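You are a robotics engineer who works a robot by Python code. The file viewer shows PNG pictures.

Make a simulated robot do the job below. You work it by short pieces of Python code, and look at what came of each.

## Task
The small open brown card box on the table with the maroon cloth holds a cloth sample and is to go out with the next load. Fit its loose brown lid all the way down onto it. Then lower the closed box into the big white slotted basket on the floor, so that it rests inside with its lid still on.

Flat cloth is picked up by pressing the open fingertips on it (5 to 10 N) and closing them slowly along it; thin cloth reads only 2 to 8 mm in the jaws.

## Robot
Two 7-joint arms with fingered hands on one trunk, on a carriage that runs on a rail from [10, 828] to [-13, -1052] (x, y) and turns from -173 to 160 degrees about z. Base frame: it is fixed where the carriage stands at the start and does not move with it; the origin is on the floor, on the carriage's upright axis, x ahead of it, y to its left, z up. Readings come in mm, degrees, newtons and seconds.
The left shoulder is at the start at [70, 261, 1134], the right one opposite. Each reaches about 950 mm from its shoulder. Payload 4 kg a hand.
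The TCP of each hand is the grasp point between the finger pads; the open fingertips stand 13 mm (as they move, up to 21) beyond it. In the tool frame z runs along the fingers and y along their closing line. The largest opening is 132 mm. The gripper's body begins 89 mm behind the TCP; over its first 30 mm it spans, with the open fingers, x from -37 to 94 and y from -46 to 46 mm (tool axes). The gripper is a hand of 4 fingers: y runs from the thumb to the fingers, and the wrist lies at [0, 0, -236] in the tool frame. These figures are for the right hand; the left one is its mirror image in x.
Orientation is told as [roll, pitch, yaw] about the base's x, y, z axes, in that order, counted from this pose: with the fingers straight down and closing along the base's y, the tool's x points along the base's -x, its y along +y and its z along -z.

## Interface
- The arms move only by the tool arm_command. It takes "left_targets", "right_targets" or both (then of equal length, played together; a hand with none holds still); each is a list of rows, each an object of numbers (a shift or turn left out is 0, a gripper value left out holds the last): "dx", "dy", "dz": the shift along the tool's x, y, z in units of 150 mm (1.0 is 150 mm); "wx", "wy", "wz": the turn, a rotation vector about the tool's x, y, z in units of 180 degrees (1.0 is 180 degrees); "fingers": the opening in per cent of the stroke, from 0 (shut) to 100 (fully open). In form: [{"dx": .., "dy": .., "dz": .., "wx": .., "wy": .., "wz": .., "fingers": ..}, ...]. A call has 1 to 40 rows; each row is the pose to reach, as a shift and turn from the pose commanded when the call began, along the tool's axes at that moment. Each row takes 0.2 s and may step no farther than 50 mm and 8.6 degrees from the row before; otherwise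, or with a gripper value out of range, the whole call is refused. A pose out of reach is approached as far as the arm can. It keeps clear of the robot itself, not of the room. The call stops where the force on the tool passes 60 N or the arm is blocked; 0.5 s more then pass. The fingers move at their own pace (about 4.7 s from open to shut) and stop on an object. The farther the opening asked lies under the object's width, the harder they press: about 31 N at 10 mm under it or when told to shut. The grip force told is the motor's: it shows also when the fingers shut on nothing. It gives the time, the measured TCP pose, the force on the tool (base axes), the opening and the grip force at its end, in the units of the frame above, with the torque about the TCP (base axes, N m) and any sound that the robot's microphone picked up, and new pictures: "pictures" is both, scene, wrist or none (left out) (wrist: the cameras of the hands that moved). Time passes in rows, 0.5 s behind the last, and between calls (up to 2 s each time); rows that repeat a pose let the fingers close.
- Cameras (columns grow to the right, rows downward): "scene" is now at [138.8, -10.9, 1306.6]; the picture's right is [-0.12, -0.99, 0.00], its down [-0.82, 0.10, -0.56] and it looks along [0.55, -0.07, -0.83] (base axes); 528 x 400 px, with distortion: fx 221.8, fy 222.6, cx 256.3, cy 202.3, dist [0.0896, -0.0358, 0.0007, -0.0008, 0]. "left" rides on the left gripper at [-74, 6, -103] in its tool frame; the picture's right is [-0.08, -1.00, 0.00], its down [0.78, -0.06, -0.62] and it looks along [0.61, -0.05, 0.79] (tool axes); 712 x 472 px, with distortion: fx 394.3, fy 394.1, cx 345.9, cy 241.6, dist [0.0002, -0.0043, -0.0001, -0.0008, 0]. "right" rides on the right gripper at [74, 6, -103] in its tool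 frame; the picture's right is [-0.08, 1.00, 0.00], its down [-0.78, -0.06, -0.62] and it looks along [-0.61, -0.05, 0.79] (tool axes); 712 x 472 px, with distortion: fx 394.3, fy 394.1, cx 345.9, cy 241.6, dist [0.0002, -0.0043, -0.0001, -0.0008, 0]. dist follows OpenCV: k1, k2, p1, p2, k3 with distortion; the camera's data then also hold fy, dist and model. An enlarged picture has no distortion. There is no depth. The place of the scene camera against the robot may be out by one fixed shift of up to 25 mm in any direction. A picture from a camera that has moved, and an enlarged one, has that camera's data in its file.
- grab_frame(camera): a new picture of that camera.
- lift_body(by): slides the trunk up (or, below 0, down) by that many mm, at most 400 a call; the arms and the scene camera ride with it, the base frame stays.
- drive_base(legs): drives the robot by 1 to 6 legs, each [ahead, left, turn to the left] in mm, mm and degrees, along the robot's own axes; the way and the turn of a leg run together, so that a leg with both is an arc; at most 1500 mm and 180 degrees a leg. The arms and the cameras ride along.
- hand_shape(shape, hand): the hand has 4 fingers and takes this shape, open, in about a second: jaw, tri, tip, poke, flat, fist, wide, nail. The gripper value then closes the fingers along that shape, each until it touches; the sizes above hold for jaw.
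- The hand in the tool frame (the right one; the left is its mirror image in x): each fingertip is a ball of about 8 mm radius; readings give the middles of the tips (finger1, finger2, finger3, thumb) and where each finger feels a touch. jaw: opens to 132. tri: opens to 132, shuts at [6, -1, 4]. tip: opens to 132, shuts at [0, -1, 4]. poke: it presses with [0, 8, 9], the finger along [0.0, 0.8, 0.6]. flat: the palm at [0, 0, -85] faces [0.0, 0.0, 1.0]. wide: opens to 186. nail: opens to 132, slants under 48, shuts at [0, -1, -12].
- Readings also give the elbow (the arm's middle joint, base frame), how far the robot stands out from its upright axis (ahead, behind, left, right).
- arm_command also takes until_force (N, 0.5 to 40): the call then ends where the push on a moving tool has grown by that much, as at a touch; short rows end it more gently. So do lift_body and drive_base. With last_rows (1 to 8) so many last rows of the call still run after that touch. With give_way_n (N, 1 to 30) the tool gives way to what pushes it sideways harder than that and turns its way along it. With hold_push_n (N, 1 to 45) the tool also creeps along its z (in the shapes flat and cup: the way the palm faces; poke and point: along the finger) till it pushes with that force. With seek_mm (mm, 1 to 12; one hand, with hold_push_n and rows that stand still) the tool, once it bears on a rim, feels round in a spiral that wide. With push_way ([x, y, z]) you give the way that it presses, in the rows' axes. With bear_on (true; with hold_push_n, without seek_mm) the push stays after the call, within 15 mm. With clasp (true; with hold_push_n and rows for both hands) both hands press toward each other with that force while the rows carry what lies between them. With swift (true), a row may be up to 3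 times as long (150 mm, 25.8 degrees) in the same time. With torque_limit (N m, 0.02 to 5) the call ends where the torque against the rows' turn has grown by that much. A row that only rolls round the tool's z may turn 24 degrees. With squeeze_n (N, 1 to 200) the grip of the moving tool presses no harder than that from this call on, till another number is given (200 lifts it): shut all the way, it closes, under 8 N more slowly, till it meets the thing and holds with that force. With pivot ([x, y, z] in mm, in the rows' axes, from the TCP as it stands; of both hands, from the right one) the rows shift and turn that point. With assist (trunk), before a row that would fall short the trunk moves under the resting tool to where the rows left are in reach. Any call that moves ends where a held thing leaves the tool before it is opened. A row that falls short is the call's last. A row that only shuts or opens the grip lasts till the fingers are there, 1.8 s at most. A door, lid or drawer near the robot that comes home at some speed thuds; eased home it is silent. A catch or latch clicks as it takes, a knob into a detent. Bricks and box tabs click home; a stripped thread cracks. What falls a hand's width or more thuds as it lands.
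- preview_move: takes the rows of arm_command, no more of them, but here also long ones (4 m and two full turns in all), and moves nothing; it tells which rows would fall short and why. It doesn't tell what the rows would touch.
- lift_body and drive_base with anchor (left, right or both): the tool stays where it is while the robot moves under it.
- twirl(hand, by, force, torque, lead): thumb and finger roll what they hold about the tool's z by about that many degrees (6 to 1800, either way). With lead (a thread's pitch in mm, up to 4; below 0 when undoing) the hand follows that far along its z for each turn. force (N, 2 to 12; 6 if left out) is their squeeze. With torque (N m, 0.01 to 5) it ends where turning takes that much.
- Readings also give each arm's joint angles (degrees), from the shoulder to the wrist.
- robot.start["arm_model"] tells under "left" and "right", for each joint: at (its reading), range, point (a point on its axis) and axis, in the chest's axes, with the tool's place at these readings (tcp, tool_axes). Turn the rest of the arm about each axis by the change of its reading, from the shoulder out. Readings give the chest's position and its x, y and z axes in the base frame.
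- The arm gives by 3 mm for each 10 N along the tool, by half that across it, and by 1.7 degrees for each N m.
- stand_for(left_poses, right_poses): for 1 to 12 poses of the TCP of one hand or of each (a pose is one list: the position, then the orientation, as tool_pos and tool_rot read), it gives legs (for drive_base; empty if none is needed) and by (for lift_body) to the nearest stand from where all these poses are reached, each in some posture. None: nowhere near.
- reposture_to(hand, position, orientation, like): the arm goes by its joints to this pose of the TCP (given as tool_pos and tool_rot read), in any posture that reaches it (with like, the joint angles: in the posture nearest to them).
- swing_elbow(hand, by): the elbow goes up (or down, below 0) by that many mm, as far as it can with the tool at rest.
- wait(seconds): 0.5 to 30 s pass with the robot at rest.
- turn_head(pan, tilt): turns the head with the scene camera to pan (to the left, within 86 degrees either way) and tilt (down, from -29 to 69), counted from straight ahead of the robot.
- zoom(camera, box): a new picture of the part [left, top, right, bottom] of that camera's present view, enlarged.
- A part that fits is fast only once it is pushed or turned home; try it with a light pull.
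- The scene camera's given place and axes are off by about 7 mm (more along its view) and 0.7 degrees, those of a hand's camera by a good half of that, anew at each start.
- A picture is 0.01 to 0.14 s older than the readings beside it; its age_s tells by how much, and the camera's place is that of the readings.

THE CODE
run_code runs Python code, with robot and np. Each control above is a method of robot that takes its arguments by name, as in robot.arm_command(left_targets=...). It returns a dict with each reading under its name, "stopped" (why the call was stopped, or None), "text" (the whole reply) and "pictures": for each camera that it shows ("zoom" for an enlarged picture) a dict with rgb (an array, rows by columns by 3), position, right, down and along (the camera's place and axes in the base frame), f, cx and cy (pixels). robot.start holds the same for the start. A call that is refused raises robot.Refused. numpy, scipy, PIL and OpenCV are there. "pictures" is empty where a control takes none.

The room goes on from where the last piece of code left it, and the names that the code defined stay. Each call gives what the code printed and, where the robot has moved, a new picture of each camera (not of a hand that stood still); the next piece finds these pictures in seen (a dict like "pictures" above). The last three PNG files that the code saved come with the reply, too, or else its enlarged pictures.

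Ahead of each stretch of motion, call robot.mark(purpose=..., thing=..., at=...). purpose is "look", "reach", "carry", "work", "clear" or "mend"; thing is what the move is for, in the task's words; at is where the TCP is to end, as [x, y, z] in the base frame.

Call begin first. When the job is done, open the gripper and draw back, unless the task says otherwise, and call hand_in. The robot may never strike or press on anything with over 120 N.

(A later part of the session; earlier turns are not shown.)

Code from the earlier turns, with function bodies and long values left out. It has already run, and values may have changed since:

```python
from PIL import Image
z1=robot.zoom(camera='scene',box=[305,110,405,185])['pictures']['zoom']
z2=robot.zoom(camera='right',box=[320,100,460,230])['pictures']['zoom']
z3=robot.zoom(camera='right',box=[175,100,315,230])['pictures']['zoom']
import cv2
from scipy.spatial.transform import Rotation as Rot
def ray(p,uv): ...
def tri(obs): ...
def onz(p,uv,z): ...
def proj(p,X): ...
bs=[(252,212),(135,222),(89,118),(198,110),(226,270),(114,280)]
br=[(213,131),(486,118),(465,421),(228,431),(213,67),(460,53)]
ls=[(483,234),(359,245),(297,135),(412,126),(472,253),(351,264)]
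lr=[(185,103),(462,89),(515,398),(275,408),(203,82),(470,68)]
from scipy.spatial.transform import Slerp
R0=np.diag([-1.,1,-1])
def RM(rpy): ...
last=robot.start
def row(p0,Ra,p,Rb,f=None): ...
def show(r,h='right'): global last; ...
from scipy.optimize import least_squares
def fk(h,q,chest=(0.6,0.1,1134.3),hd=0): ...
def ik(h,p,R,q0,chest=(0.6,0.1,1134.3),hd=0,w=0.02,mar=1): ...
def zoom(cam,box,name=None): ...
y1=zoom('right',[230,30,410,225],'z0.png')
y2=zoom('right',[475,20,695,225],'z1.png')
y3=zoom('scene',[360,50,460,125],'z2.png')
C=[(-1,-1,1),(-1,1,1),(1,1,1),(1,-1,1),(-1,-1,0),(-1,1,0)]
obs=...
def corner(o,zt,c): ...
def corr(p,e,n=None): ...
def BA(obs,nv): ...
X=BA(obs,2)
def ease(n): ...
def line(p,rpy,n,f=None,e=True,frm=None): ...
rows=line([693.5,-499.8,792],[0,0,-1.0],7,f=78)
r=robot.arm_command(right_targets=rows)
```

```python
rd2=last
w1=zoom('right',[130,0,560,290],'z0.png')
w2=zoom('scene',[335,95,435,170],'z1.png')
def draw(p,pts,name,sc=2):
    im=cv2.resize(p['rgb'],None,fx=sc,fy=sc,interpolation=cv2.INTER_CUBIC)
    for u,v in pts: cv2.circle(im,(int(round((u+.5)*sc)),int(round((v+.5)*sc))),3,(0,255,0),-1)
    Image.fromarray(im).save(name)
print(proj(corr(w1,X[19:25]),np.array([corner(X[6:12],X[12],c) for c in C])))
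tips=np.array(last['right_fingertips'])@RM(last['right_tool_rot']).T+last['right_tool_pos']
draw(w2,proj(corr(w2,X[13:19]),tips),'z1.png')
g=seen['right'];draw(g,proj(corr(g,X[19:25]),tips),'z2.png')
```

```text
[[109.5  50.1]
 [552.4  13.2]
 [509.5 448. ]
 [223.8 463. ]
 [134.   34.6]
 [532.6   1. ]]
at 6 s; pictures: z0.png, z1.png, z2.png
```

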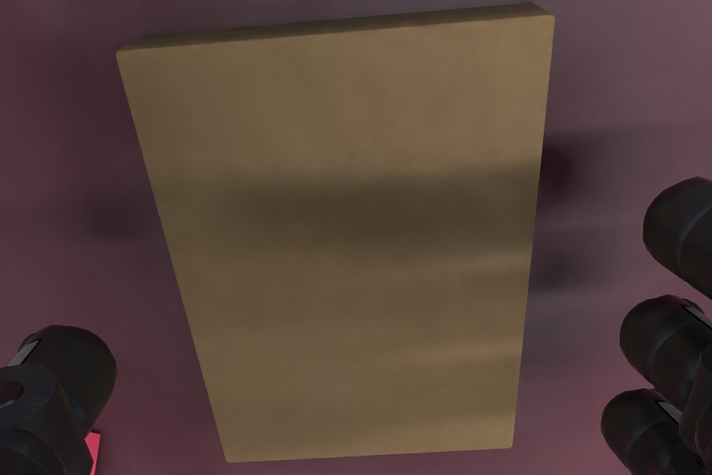

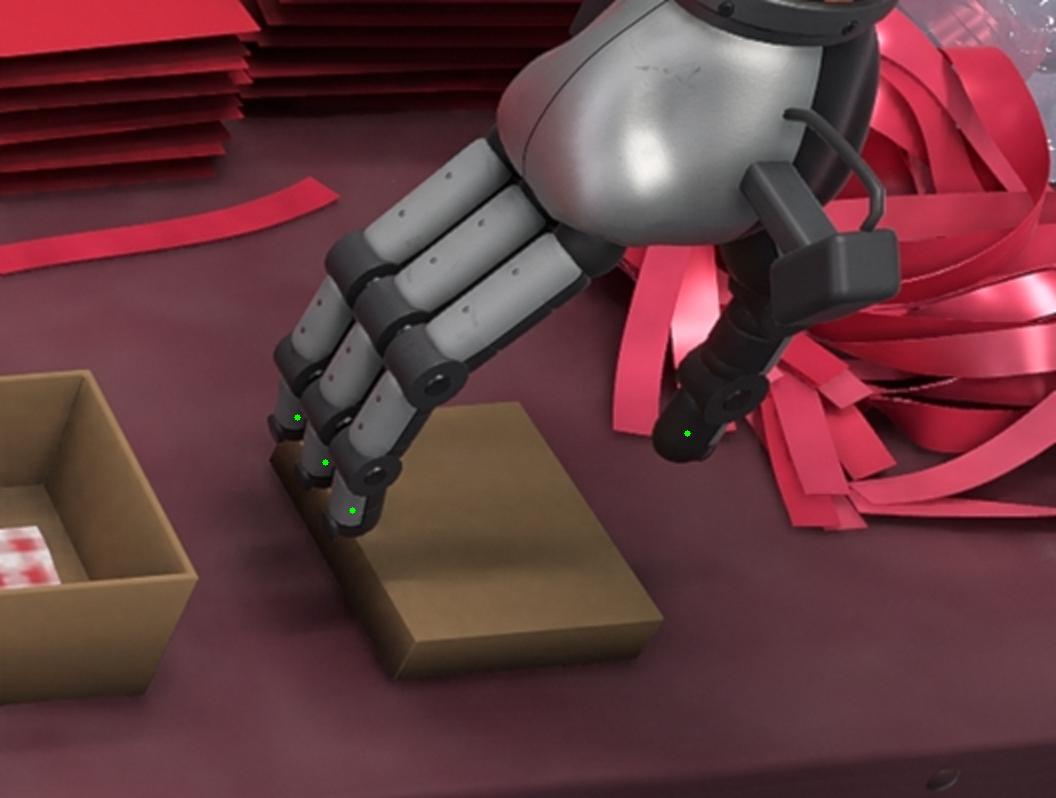

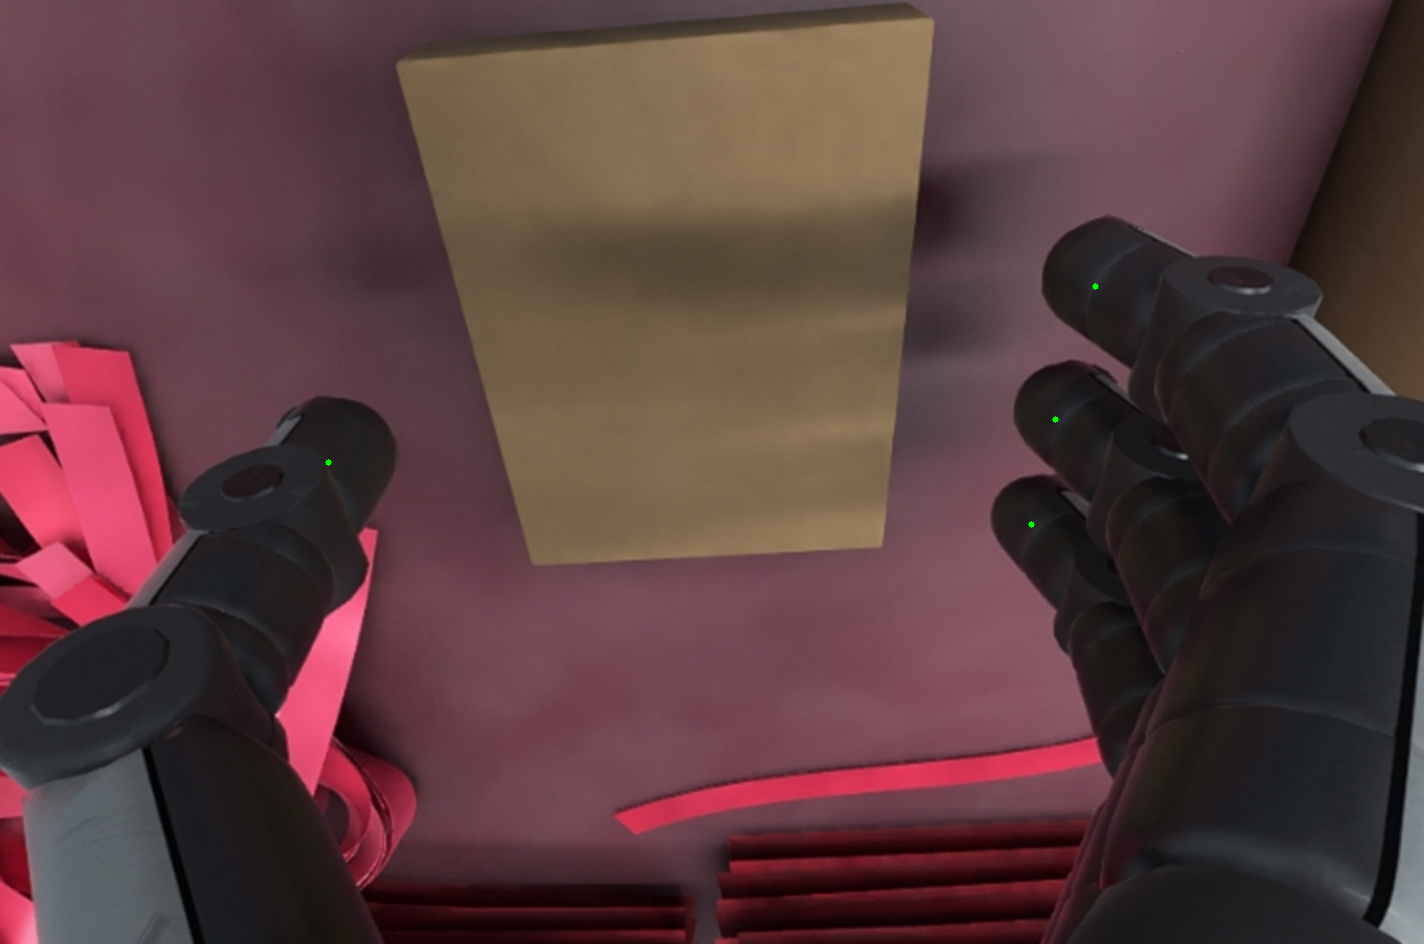

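```python
for c,a in zip(C,[(115.5,53),(554.5,15),(513,447),(226,462.5),(140,37),(534,2.5)]): obs.append(('right',2,w1,'lid',c,a))
X=BA(obs,3)
for zz in (755,745):
    print(robot.preview_move(right_targets=line([693.5,-499.8,zz],[0,0,-1.0],3))['text'])
    print(ik('right',np.array([693.5,-499.8,zz]),RM([0,0,-1]),last['right_joint angles']))
```

```text
rms 0.519999910793091
box [ 695.75 -340.19   -0.72   99.51   74.29   49.12] [2.51 2.05 0.22 0.34 0.24 0.38]
lid [ 693.8  -500.14   -0.79  107.67   82.53   16.94] [2.44 2.04 0.22 0.35 0.27 0.37]
table 740.7538494448228 2.7043913430351134
scene [-12.18  10.6   -2.07   0.64  -0.01   0.34]
right [-0.86  0.59  0.1   0.16  0.08 -0.49] [1.94 1.95 2.88 0.12 0.12 0.19]
[ 0.21 -0.06  0.19 -0.03 -0.03  0.02 -0.    0.29 -0.34  0.04  0.02  0.02
 -0.19 -0.26  0.16 -0.01  0.01 -0.02]
every row is in reach
right fingertips at the last pose, as now bent (base frame): [[670.0, -438.0, 750.0], [693.0, -439.0, 750.0], [716.0, -439.0, 750.0], [691.0, -560.0, 752.0]]
(array([ 74.3,  39.2, -80.4,  29. , -95.5,  79.2,  80.3]), np.float64(0.0018303217009065743))
every row is in reach
right fingertips at the last pose, as now bent (base frame): [[670.0, -438.0, 740.0], [693.0, -439.0, 740.0], [716.0, -439.0, 740.0], [691.0, -560.0, 742.0]]
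(array([ 73.5,  38.5, -80.3,  27.6, -95.4,  78.3,  79.5]), np.float64(0.0025945809146065103))
at 6 s; pictures: scene
```

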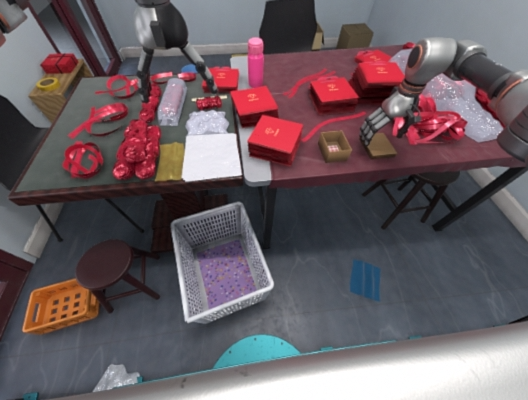

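```python
robot.mark(purpose='reach',thing='loose brown lid',at=[693.8,-499.7,755.5])
pa=np.array(last['right_tool_pos']);Ra=RM([0.1,0.05,-1.0])
rows=[row(pa,Ra,[693.8,-499.7,z],RM([0,0,-0.8])) for z in (786.5,781.5,776.5,771.5,766.5,762,759,757,755,753,751,749)]
rows+=[dict(dz=-1.8/150)]
r=robot.arm_command(right_targets=rows,until_force=2.0,last_rows=1);show(r)
print(r['text'][:400])
if 748<r['right_tool_pos'][2]<763:
    r=robot.arm_command(right_targets=[dict(fingers=50)]*2,squeeze_n=12);show(r)
```

```text
stopped: None t 9.6
  right_tool_pos [692.9, -499.3, 797.5]
  right_tool_rot [0.2, 0.1, -1.0]
  right_force [1.4, -0.8, -0.7]
  right_moment [-0.02, 0.03, -0.02]
  right_width 103.4
  right_grasp_force 0.0
  right_shape jaw
  right_fingertips [[22.6, 60.3, 4.8], [-0.7, 59.7, 5.4], [-23.4, 60.1, 5.5], [-0.1, -60.7, 4.1]]
  right_joint angles [78.0, 41.6, -80.6, 33.7, -96.0, 83.3, 82.7]
  right_elbow [363.7, -482.3, 1076.7]
  trunk travel left (down, up) [-610.0, 330.0]
  robot x, y, heading [-2.1, 1.5, -0.2]
  chest position [1.6, -1.1, 1133.6]
 extra {"right joints allow a turn about the tool's z of": [90.0, -250.0], 'a touch in row 12; it went on from row 13': ''}
time_s: 9.6
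left_tool_pos: [661.6, 110.9, 1015.0]
left_tool_rot: [0.1, 0.1, -0.1]
left_force: [-0.6, -0.4, -0.2]
left_moment: [0.03, -0.05, 0.03]
left_width: 131.7
left_grasp_force: 0.1
left_shape: jaw
left_fingertips: [[-22.8, 73.5, 5.7], [0.1, 73.6, 5.5], [22.8, 74.4, 5.1], [-0.2, -75.9, 3.9]]
left_joint angles: [97.1, 17.4, -82.2, 56.2, -89.8, 102.0, -50.7]
left_elbow: [432.5, 342.6, 1182.2]
ri
at 10 s; pictures: scene, right
```

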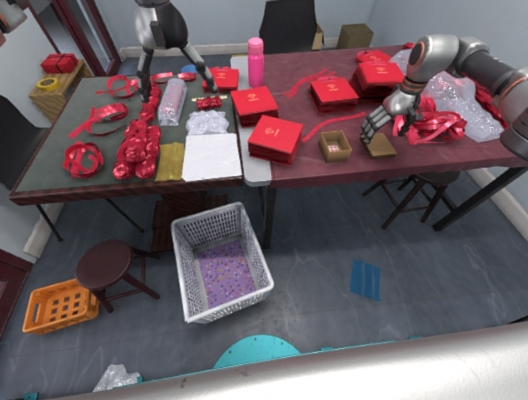

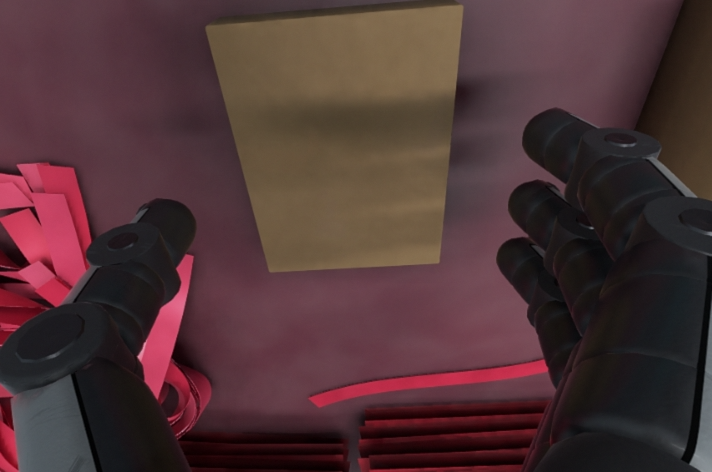

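```python
robot.mark(purpose='mend',thing='loose brown lid',at=[693.8,-499.7,754.7])
rows=line([693.8,-499.7,754.7],[0,0,-0.8],5)
r=robot.arm_command(right_targets=rows);show(r)
robot.mark(purpose='reach',thing='loose brown lid',at=[693.8,-499.7,754.7])
if abs(r['right_force'][2])<4:
    r=robot.arm_command(right_targets=[dict(fingers=50)],squeeze_n=12);show(r)
```

```text
stopped: None t 11.1
  right_tool_pos [694.3, -499.8, 755.4]
  right_tool_rot [0.2, 0.1, -1.0]
  right_force [0.9, -0.4, 0.4]
  right_moment [-0.01, -0.01, 0.03]
  right_width 103.4
  right_grasp_force 0.1
  right_shape jaw
  right_fingertips [[22.6, 60.3, 4.8], [-0.7, 59.7, 5.4], [-23.4, 60.1, 5.5], [-0.1, -60.7, 4.1]]
  right_joint angles [74.5, 39.0, -80.3, 28.5, -95.5, 79.4, 80.0]
  right_elbow [369.2, -472.0, 1056.7]
  trunk travel left (down, up) [-610.0, 330.0]
  robot x, y, heading [-2.1, 1.5, -0.2]
  chest position [-0.1, -1.5, 1132.2]
 extra {"right joints allow a turn about the tool's z of": [90.0, -250.0]}
stopped: None t 12.6
  right_tool_pos [694.3, -499.6, 755.0]
  right_tool_rot [0.2, 0.0, -0.4]
  right_force [-0.7, -0.1, 0.1]
  right_mean force [0.02, -0.04, 0.32]
  right_moment [0.01, -0.02, -0.01]
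  right_width 74.6
  right_grasp_force 11.4
  right_shape jaw
  right_fingertips [[23.3, 43.6, 4.8], [-0.2, 43.1, 5.6], [-22.9, 42.7, 5.6], [0.0, -51.7, 4.0]]
  right_touch [[23.1, 36.7, 4.6], [0.0, 37.1, 4.3], [-23.3, 36.3, 4.5], [-0.2, -46.7, 1.3]]
  right_joint angles [74.4, 39.0, -80.3, 28.6, -95.5, 79.3, 79.6]
  right_elbow [369.2, -472.0, 1056.7]
  trunk travel left (down, up) [-610.0, 330.0]
  robot x, y, heading [-2.1, 1.5, -0.2]
  chest position [0.0, -1.5, 1132.1]
 extra {'left_mean force': [-0.05, 0.12, -0.13], 'right_mean force': [0.02, -0.04, 0.32], 'right_touch': [[23.1, 36.7, 4.6], [0.0, 37.1, 4.3], [-23.3, 36.3, 4.5], [-0.2, -46.7, 1.3]], "right joints allow a turn about the tool's z of": [90.0, -250.0]}
at 13 s; pictures: scene, right
```

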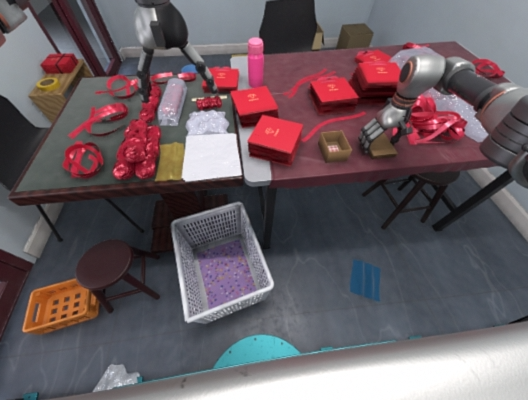

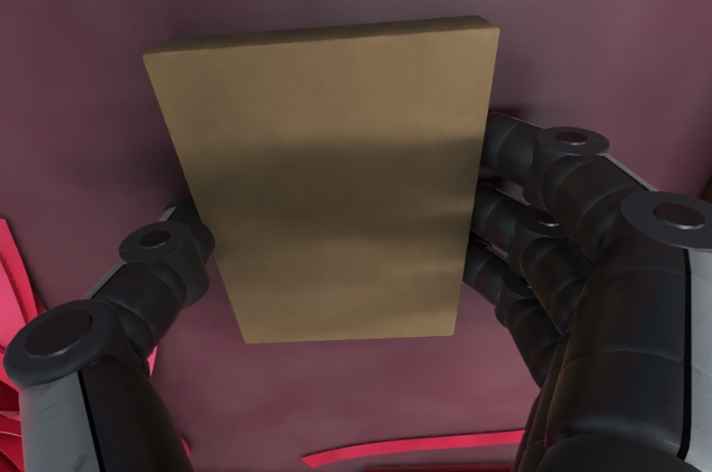

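```python
rd3=last
g1=zoom('right',[100,0,560,360],'z0.png')
g2=zoom('scene',[305,110,405,185],'z1.png')
from scipy.ndimage import map_coordinates,gaussian_filter
def edgefit(p,a,b,t0=.08,t1=.92,hw=6,n=40):
    im=gaussian_filter(p['rgb'].astype(float),(0.8,0.8,0));a=np.array(a,float);b=np.array(b,float)
    d=(b-a)/np.linalg.norm(b-a);nn=np.array([-d[1],d[0]]);ss=np.arange(-hw,hw+.01,.25);P=[]
    for t in np.linspace(t0,t1,n):
        c=a+(b-a)*t;prof=0
        for k in (-2,-1,0,1,2):
            pts=c+k*d+ss[:,None]*nn
            prof=prof+np.stack([map_coordinates(im[...,ch],[pts[:,1],pts[:,0]],order=1,mode='nearest') for ch in range(3)],1)
        g=np.linalg.norm(gaussian_filter(np.gradient(prof,axis=0),(2,0)),axis=1);P.append((t,ss[np.argmax(g)]))
    P=np.array(P);s=least_squares(lambda x:x[0]+x[1]*P[:,0]-P[:,1],[np.median(P[:,1]),0],loss='cauchy',f_scale=.4).x
    return a+nn*s[0],b+nn*(s[0]+s[1])
def isect(l1,l2):
    h=lambda l:np.cross(np.r_[l[0],1],np.r_[l[1],1]);x=np.cross(h(l1),h(l2));return x[:2]/x[2]
def quad(p,cs,hw=5):
    E=[edgefit(p,cs[i],cs[(i+1)%4],hw=hw) for i in range(4)]
    return np.array([isect(E[i-1],E[i]) for i in range(4)])
g=seen['right']
guess=proj(g1,np.array([onz(g,uv,757) for uv in [(143,55),(499,28),(454,335),(245,344)]]))
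Q=quad(g1,guess);print(guess,Q)
def pose_fit(p,Q,L,W,x0):
    loc=np.array([[c[0]*L/2,c[1]*W/2,0] for c in C[:4]])
    f=lambda x:(proj(p,loc@Rot.from_euler('xyz',x[3:],degrees=True).as_matrix().T+x[:3])-Q).ravel()
    s=least_squares(f,x0);return s.x,np.sqrt(np.mean(s.fun**2))
np.set_printoptions(precision=2)
for p,cs in [(z3,lr[:4]),(y1,[(180.5,85),(506,54),(516,420),(259,438)]),(w1,[(115.5,53),(554.5,15),(513,447),(226,462.5)]),(g1,Q)]:
    q=quad(p,cs,3);print(q.ravel(),pose_fit(corr(p,X[19:25]),q,X[9],X[10],[693,-500,757,0,0,0]))
```

```text
[[109.8  73.1]
 [578.1  37.2]
 [518.6 441.4]
 [243.8 453.2]] [[106.6  71.4]
 [579.6  35.6]
 [517.5 441.9]
 [243.8 452.6]]
[183.31 102.95 462.11  88.23 515.57 397.97 273.96 408.62] (array([ 692.71, -499.71,  758.45,    0.  ,    0.05,   -0.82]), np.float64(0.0478367509437124))
[179.43  83.51 505.44  53.83 515.45 420.1  258.62 438.03] (array([ 693.3 , -500.73,  759.45,   -0.12,    0.16,   -0.83]), np.float64(0.0668324454857232))
[113.92  50.73 555.14  13.92 511.62 447.45 226.15 462.5 ] (array([ 693.73, -499.9 ,  757.85,    0.01,   -0.06,   -0.83]), np.float64(0.013006596177926705))
[106.59  71.39 579.63  35.58 517.47 441.91 243.88 452.68] (array([ 692.51, -502.63,  759.24,    0.17,    0.07,   -0.54]), np.float64(0.035524010429025143))
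at 13 s; pictures: z0.png, z1.png
```

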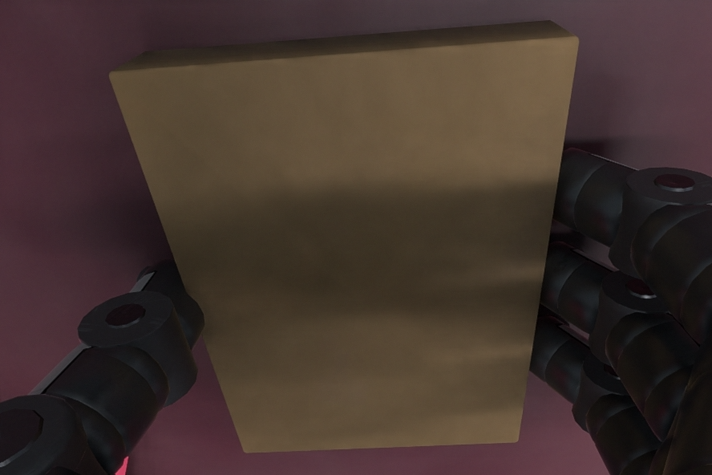

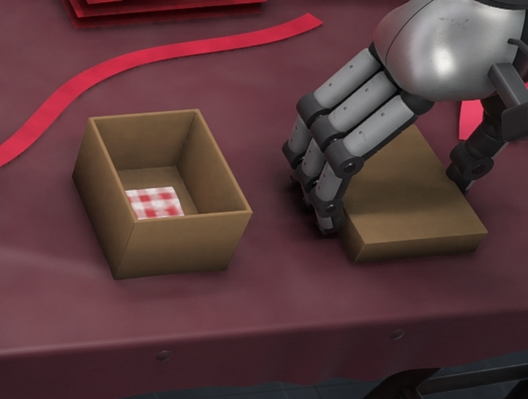

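```python
from scipy.interpolate import PchipInterpolator
def path(wps,rpy,n,f=None,frm=None):
    pa=np.array(last['right_tool_pos']) if frm is None else np.array(frm[0],float);Ra=RM(last['right_tool_rot']) if frm is None else RM(frm[1])
    P=np.vstack([pa,wps]);s=np.r_[0,np.cumsum(np.linalg.norm(np.diff(P,axis=0),axis=1))];s/=s[-1]
    sp=PchipInterpolator(s,P);sl=Slerp([0,1],Rot.from_matrix([Ra,RM(rpy)]))
    return [row(pa,Ra,sp(min(t,1)),sl(min(t,1)).as_matrix(),f) for t in ease(n)]
robot.mark(purpose='carry',thing='loose brown lid',at=[697.2,-337.2,790])
rows=path([(694.3,-497.5,785),(694.6,-481,812),(695,-450,824),(696,-385,825),(697,-347,820),(697.2,-337.2,811)],[0,0,-0.8],12,frm=([694.1,-499.7,755],[0.1,0,-0.55]))
print(robot.preview_move(right_targets=rows)['text'])
r=robot.arm_command(right_targets=rows);show(r)
h1=zoom('right',[100,0,560,360],'z0.png')
h2=zoom('scene',[292,108,380,174],'z1.png')
Q2=quad(h1,Q,5);print(Q2-Q,pose_fit(corr(h1,X[19:25]),Q2,X[9],X[10],[693,-340,815,0,0,0]))
Image.fromarray(h2['rgb']).resize((1056,798),Image.LANCZOS).save('z1.png')
```

```text
every row is in reach
right fingertips at the last pose, as now bent (base frame): [[675.0, -293.0, 806.0], [698.0, -293.0, 806.0], [721.0, -294.0, 806.0], [696.0, -388.0, 807.0]]
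stopped: None t 15.6
  right_tool_pos [695.8, -336.4, 810.8]
  right_tool_rot [-0.3, -0.1, -1.1]
  right_force [-0.2, 0.9, 0.2]
  right_moment [0.01, -0.01, -0.02]
  right_width 75.3
  right_grasp_force 11.9
  right_shape jaw
  right_fingertips [[23.3, 43.4, 5.0], [0.1, 43.7, 5.0], [-22.9, 44.0, 4.9], [0.0, -51.7, 4.0]]
  right_touch [[23.8, 37.6, 5.2], [0.1, 38.4, 4.9], [-23.3, 38.4, 4.7], [0.1, -44.8, 0.6]]
  right_joint angles [79.0, 35.7, -81.8, 50.8, -98.2, 85.6, 106.0]
  right_elbow [385.3, -452.8, 1075.3]
  trunk travel left (down, up) [-610.0, 330.0]
  robot x, y, heading [-2.1, 1.5, -0.2]
  chest position [-0.3, -1.6, 1132.2]
 extra {'right_touch': [[23.8, 37.6, 5.2], [0.1, 38.4, 4.9], [-23.3, 38.4, 4.7], [0.1, -44.8, 0.6]], "right joints allow a turn about the tool's z of": [60.0, -270.0]}
[[ 1.66  0.25]
 [ 1.48 -0.39]
 [ 1.28 -0.77]
 [ 0.79  1.19]] (array([ 695.22, -341.66,  813.49,   -0.62,   -0.22,   -1.19]), np.float64(0.10060084754853789))
at 16 s; pictures: scene, right, z0.png, z1.png
```

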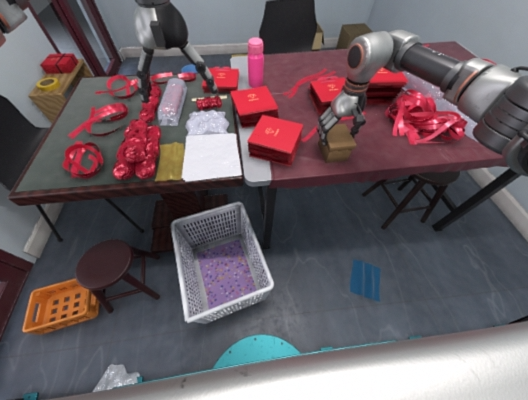

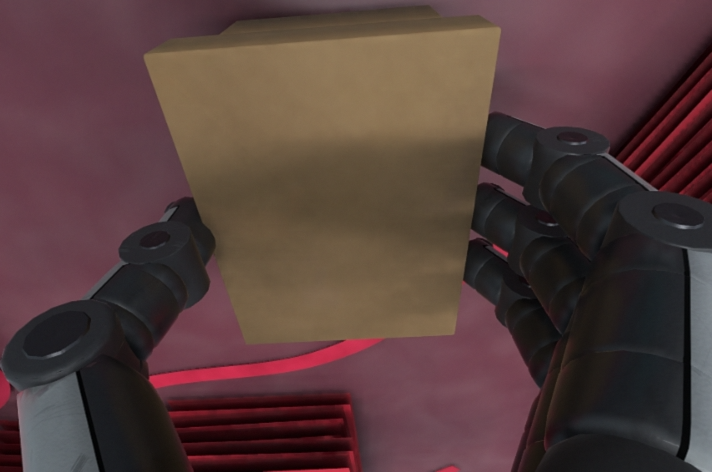

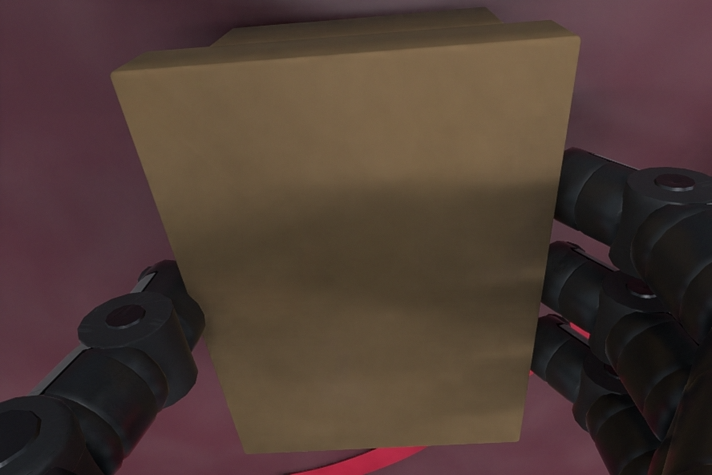

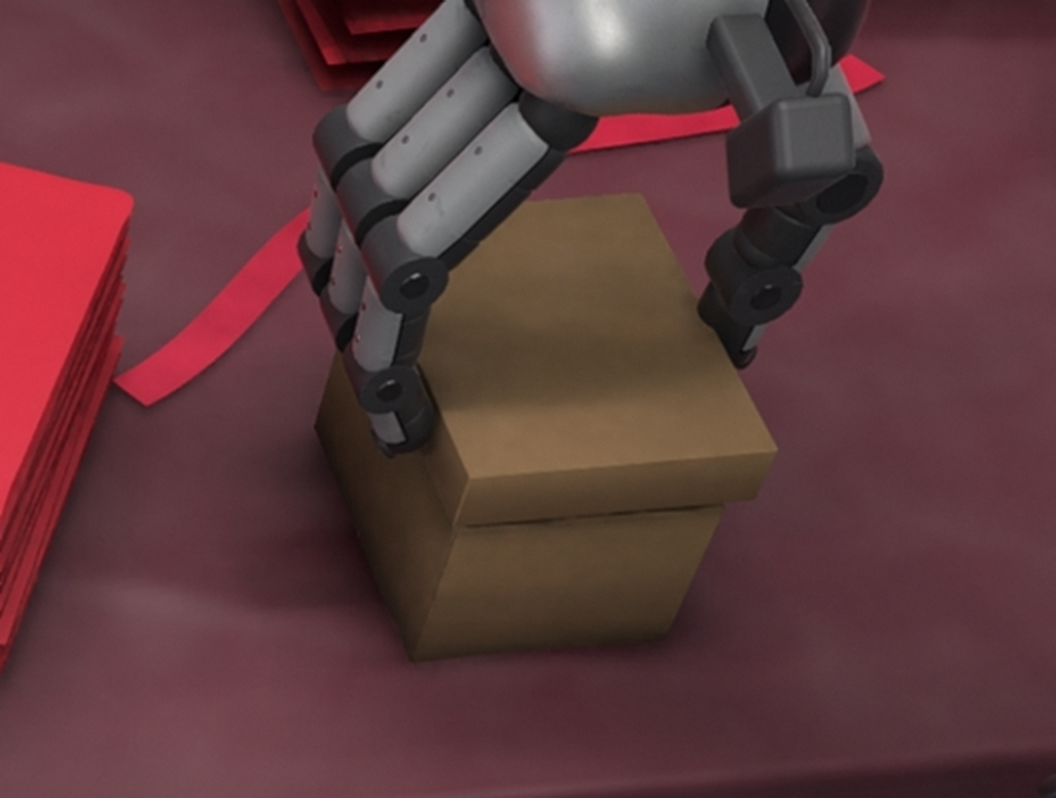

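```python
rd4=last
k1=zoom('right',[140,0,290,100],'z0.png')
k2=zoom('right',[370,0,520,100],'z1.png')
k3=zoom('scene',[312,132,366,172],None)
Image.fromarray(k3['rgb']).resize((1056,798),Image.LANCZOS).save('z2.png')
for k,n in ((k1,'z0.png'),(k2,'z1.png')):
    Image.fromarray(np.clip(k['rgb']*2.0,0,255).astype(np.uint8)).save(n)
    print(proj(corr(k,X[19:25]),np.array([corner(X[:6],X[12],c) for c in [(-1,-1,0),(-1,-1,1),(-1,1,0),(-1,1,1)]])))
print(proj(corr(k3,X[13:19]),np.array([corner(X[:6],X[12],c) for c in [(-1,-1,0),(-1,-1,1),(-1,1,0),(-1,1,1)]]))*2+.5)
```

```text
[[ 467.48   99.23]
 [ 287.84  241.77]
 [1388.51   18.31]
 [1528.12  137.44]]
[[-620.87  100.27]
 [-800.22  242.57]
 [ 298.62   19.48]
 [ 438.    138.41]]
[[684.05 573.73]
 [781.   360.75]
 [270.03 609.99]
 [344.75 397.67]]
at 16 s; pictures: z2.png, z0.png, z1.png
```

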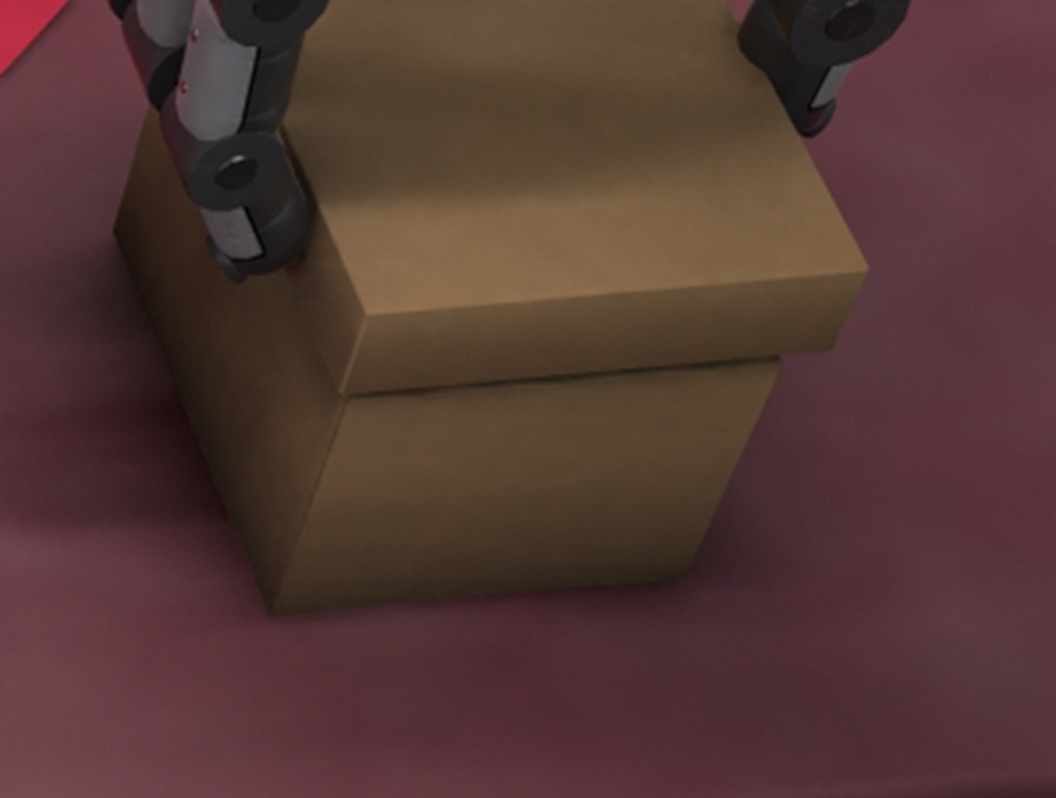

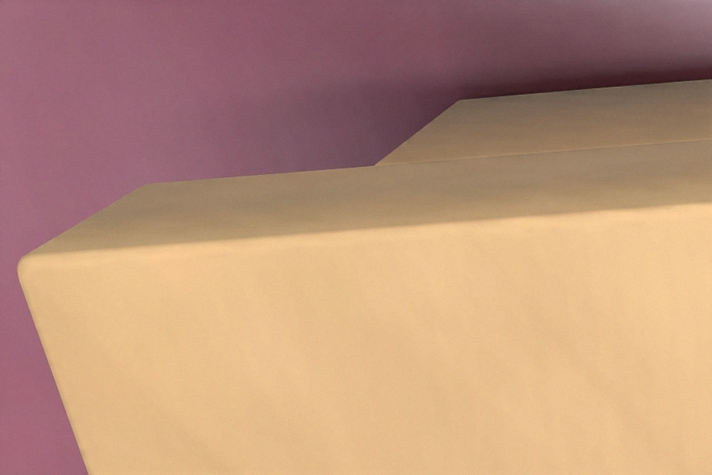

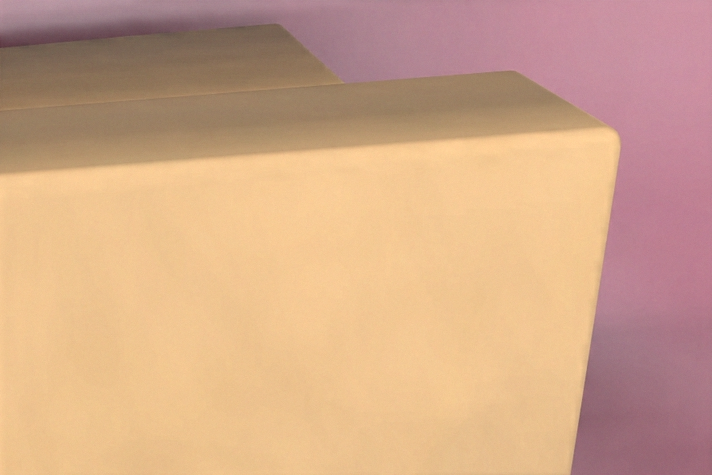

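```python
e=X[19:25]
for zt in (740,741,742):
    a=onz(corr(k1,e),(459,99),zt);b=onz(corr(k2,e),(279,23),zt);print(zt,a,b,(a+b)/2,np.linalg.norm(a-b),np.degrees(np.arctan2(-(b-a)[0],(b-a)[1])))
# long bottom edge direction
l=edgefit(h1,(232,28),(487,7),hw=3);a=onz(corr(h1,e),l[0],741);b=onz(corr(h1,e),l[1],741);print(a,b,np.degrees(np.arctan2(-(b-a)[0],(b-a)[1])))
lp=pose_fit(corr(h1,e),Q2,X[9],X[10],[693,-340,815,0,0,0])[0]
Rl=Rot.from_euler('xyz',lp[3:],degrees=True).as_matrix()
print('lid bottom centre',lp[:3]+Rl@[0,0,-17],'near bottom mid',lp[:3]+Rl@[-53.8,0,-17])
# scene
s=corr(k3,X[13:19]);hs=corr(h2,X[13:19])
U=lambda uv:(np.array(uv)-.5)/2
a=onz(s,U((782,360)),789.9);b=onz(s,U((347,399)),789.9);print('box rim',a,b,(a+b)/2)
for zt in (812.5,813.5,814.5):
    a=onz(s,U((869,269)),zt);b=onz(s,U((366,315)),zt);print('lid top',zt,a,b,(a+b)/2,np.degrees(np.arctan2(-(b-a)[0],(b-a)[1])))
l=edgefit(h2,U((640,193)),U((777,450)),hw=3);a=onz(hs,l[0],813.5);b=onz(hs,l[1],813.5);print('lid -y edge',a,b,np.degrees(np.arctan2((a-b)[1],(a-b)[0])))
l=edgefit(g2,(198,110),(252,211),hw=2);a=onz(corr(g2,X[13:19]),l[0],789.9);b=onz(corr(g2,X[13:19]),l[1],789.9);print('box -y edge',a,b,np.degrees(np.arctan2((a-b)[1],(a-b)[0])))
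q=quad(z2,br[:4],2.5);print(q,pose_fit(corr(z2,e),q,X[3],X[4],[693,-340,790,0,0,0]))
print(fk('right',last['right_joint angles'],last['chest position'])[0], Rot.from_matrix(fk('right',last['right_joint angles'])[1]@R0).as_euler('xyz',degrees=True))
print(fk('right',rd3['right_joint angles'],rd3['chest position'])[0], Rot.from_matrix(fk('right',rd3['right_joint angles'])[1]@R0).as_euler('xyz',degrees=True))
```

```text
740 [ 645.56 -377.6   740.  ] [ 646.68 -303.84  740.  ] [ 646.12 -340.72  740.  ] 73.7614351096408 -0.8675914411289657
741 [ 645.43 -377.33  741.  ] [ 646.54 -304.    741.  ] [ 645.98 -340.67  741.  ] 73.33380972170865 -0.8675914411289579
742 [ 645.3  -377.06  742.  ] [ 646.4  -304.17  742.  ] [ 645.85 -340.62  742.  ] 72.90618433377642 -0.8675914411289507
[ 645.48 -377.6   741.  ] [ 646.32 -303.65  741.  ] -0.6523289044190257
lid bottom centre [ 695.28 -341.85  796.49] near bottom mid [ 641.49 -340.73  796.28]
box rim [ 645.66 -376.92  789.9 ] [ 646.09 -302.68  789.9 ] [ 645.87 -339.8   789.9 ]
lid top 812.5 [ 641.41 -381.76  812.5 ] [ 641.54 -298.18  812.5 ] [ 641.48 -339.97  812.5 ] -0.09020173857754493
lid top 813.5 [ 640.37 -380.98  813.5 ] [ 640.5  -297.57  813.5 ] [ 640.43 -339.27  813.5 ] -0.09020173857746688
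lid top 814.5 [ 639.32 -380.19  814.5 ] [ 639.45 -296.95  814.5 ] [ 639.39 -338.57  814.5 ] -0.09020173857746681
lid -y edge [ 748.71 -382.88  813.5 ] [ 640.55 -381.12  813.5 ] -0.9283289310157169
box -y edge [ 743.41 -377.22  789.9 ] [ 645.92 -376.56  789.9 ] -0.38587213802718007
[[211.27 131.72]
 [485.78 117.78]
 [463.9  420.5 ]
 [227.53 430.67]] (array([ 694.37, -340.37,  791.3 ,    0.24,    0.55,   -0.7 ]), np.float64(0.13249123709720734))
[ 695.7  -339.    809.82] [-0.16 -0.16 -1.21]
[ 693.82 -500.89  753.58] [ 0.1  -0.02 -0.51]
at 16 s; pictures: none, as the robot has not moved
```

```python
robot.mark(purpose='work',thing='loose brown lid',at=[696.3,-335.8,790])
pa=np.array(last['right_tool_pos']);Ra=RM([-0.25,-0.1,-1.15]);Rb=RM([0.15,0.05,-0.75])
rows=[row(pa,Ra,pa+[0.5,0.55,-d],Rb) for d in (2,4,6,8,10,13,16,19,21,23)]
r=robot.arm_command(right_targets=rows,until_force=5);show(r)
h1=zoom('right',[100,0,560,360],'z0.png')
h2=zoom('scene',[292,108,380,174],'z1.png')
Q3=quad(h1,Q2,8);print(Q3-Q2,pose_fit(corr(h1,X[19:25]),Q3,X[9],X[10],[693,-340,800,0,0,0]))
Image.fromarray(h2['rgb']).resize((1056,798),Image.LANCZOS).save('z1.png')
```

```text
stopped: stopped in row 7 (right hand): the force on the tool changed by as much as was asked; the commanded pose now lies on the row's line, as far along as the tool got t 17.6
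  right_tool_pos [697.4, -333.9, 803.0]
  right_tool_rot [0.2, -0.1, -0.6]
  right_force [0.9, 0.6, 0.8]
  right_moment [-0.03, 0.01, -0.02]
  right_width 74.7
  right_grasp_force 11.5
  right_shape jaw
  right_fingertips [[23.3, 43.4, 5.0], [0.1, 43.7, 5.0], [-22.9, 44.0, 4.9], [-0.2, -52.1, 2.6]]
  right_touch [[23.4, 37.8, 4.5], [0.3, 37.9, 5.2], [-23.3, 37.8, 4.7], [-0.3, -45.2, 2.6]]
  right_joint angles [78.3, 35.1, -81.6, 49.8, -98.1, 84.8, 104.9]
  right_elbow [388.3, -449.2, 1070.9]
  trunk travel left (down, up) [-611.0, 329.0]
  robot x, y, heading [-2.1, 1.5, -0.2]
  chest position [-0.5, -1.4, 1132.1]
 extra {'right_touch': [[23.4, 37.8, 4.5], [0.3, 37.9, 5.2], [-23.3, 37.8, 4.7], [-0.3, -45.2, 2.6]], "right joints allow a turn about the tool's z of": [60.0, -270.0], 'stopped in row 7 (right hand)': "the force on the tool changed by as much as was asked; the commanded pose now lies on the row's line, as far along as the tool got"}
[[-3.    1.94]
 [ 0.95  0.32]
 [-0.09 -0.12]
 [-0.45  3.02]] (array([ 695.78, -338.19,  806.98,   -0.97,    0.  ,   -0.65]), np.float64(0.035822122050823274))
at 18 s; pictures: scene, right, z0.png, z1.png
```

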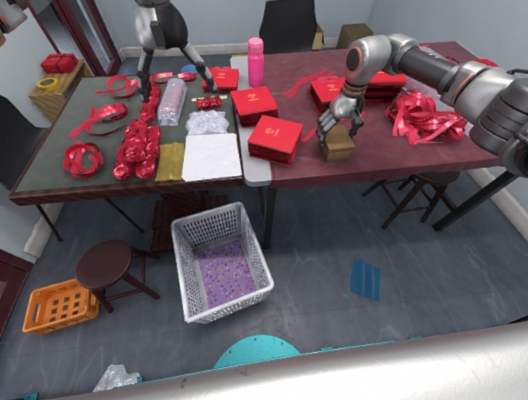

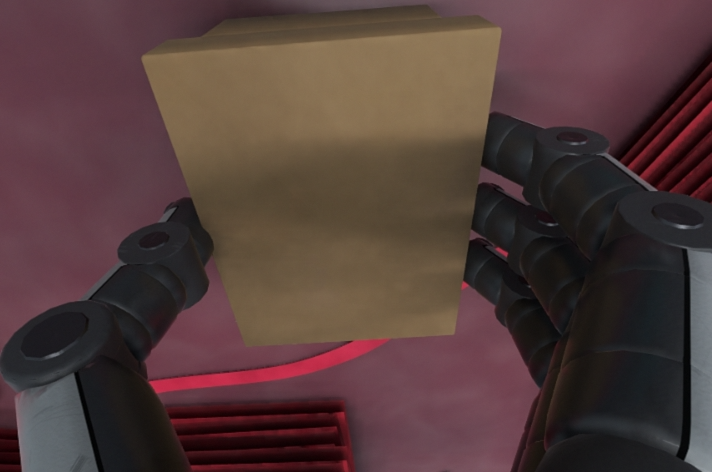

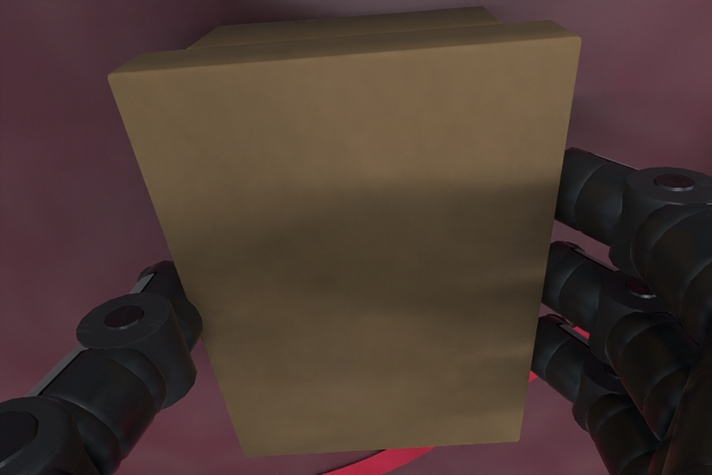

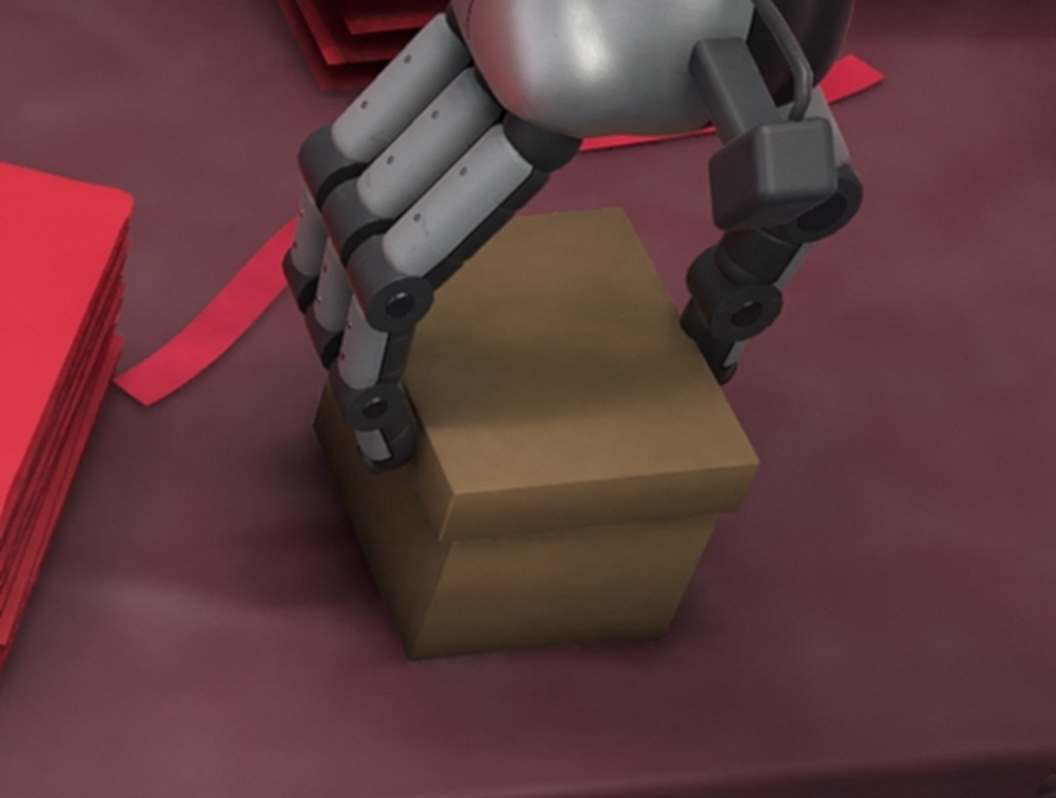

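```python
def relmeas(h,Qg,bl,br_):
    e=X[19:25];p=corr(h,e);q=quad(h,Qg,8)
    lp=pose_fit(p,q,X[9],X[10],[693,-340,805,0,0,0])[0];Rl=Rot.from_euler('xyz',lp[3:],degrees=True).as_matrix()
    bl=np.array(bl,float);br_=np.array(br_,float)
    l=edgefit(h,bl,br_,hw=3);l1=edgefit(h,bl,bl+[-26,19.5],.15,.85,hw=3,n=12);l2=edgefit(h,br_,br_+[15,14],.2,.8,hw=3,n=12)
    a=onz(p,isect(l,l1),740.7);b=onz(p,isect(l,l2),740.7);ya=np.arctan2(-(b-a)[0],(b-a)[1])
    bc=(a+b)/2+X[3]/2*np.array([np.cos(ya),np.sin(ya),0]);lc=lp[:3]+Rl@[0,0,-17]
    print('px',isect(l,l1),isect(l,l2),'box',bc,np.degrees(ya),np.linalg.norm(a-b),'lid bottom',lc,lp[3:],'box-lid',bc-lc)
    return q
Q3=relmeas(h1,Q3,(218,26),(482,6))
```

```text
px [217.88  25.77] [482.49   5.56] box [ 694.73 -339.94  740.7 ] -0.7987191955409783 73.55961551805788 lid bottom [ 695.77 -338.48  789.99] [-0.99 -0.   -0.66] box-lid [ -1.04  -1.46 -49.29]
at 18 s; pictures: none, as the robot has not moved
```

```python
robot.mark(purpose='work',thing='loose brown lid',at=[696.6,-335.4,790])
pa=np.array(last['right_tool_pos']);Ra=RM([0.15,0,-0.65])
rows=[row(pa,Ra,pa+d,Ra) for d in [(-0.3,-0.6,0.8),(-0.8,-1.5,0.8)]]+[row(pa,Ra,pa+[-0.8,-1.5,-d],Ra) for d in (0.5,2,4,6,8,10,12,14,16)]
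r=robot.arm_command(right_targets=rows,until_force=6);show(r)
h1=zoom('right',[100,0,560,360],'z0.png')
h2=zoom('scene',[292,108,380,174],'z1.png')
Q4=quad(h1,Q3,8);print(Q4-Q3,pose_fit(corr(h1,X[19:25]),Q4,X[9],X[10],[693,-340,800,0,0,0]))
Image.fromarray(h2['rgb']).resize((1056,798),Image.LANCZOS).save('z1.png')
```

```text
stopped: stopped in row 11 (right hand): the force on the tool changed by as much as was asked; the commanded pose now lies on the row's line, as far along as the tool got t 20.6
  right_tool_pos [696.7, -335.2, 789.4]
  right_tool_rot [0.6, -0.2, -0.6]
  right_force [0.4, -0.6, 2.9]
  right_moment [0.13, 0.02, -0.06]
  right_width 74.7
  right_grasp_force 11.6
  right_shape jaw
  right_fingertips [[23.3, 43.4, 5.0], [0.1, 43.7, 5.0], [-22.9, 44.0, 4.9], [-0.2, -52.1, 2.6]]
  right_touch [[22.7, 37.5, 5.6], [-0.1, 38.4, 4.9], [-22.7, 37.8, 4.9], [0.1, -44.7, 3.3]]
  right_joint angles [77.0, 35.1, -81.5, 49.2, -98.0, 83.5, 104.3]
  right_elbow [386.1, -453.0, 1065.4]
  trunk travel left (down, up) [-611.0, 329.0]
  robot x, y, heading [-2.1, 1.5, -0.2]
  chest position [-0.5, -1.3, 1132.1]
 extra {'right_touch': [[22.7, 37.5, 5.6], [-0.1, 38.4, 4.9], [-22.7, 37.8, 4.9], [0.1, -44.7, 3.3]], "right joints allow a turn about the tool's z of": [70.0, -270.0], 'stopped in row 11 (right hand)': "the force on the tool changed by as much as was asked; the commanded pose now lies on the row's line, as far along as the tool got"}
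[[-0.33  0.02]
 [ 0.42  0.62]
 [ 0.05  1.1 ]
 [-0.03 -0.37]] (array([ 695.13, -339.5 ,  793.93,   -0.21,    0.02,   -0.72]), np.float64(0.008470553474224868))
at 21 s; pictures: scene, right, z0.png, z1.png
```

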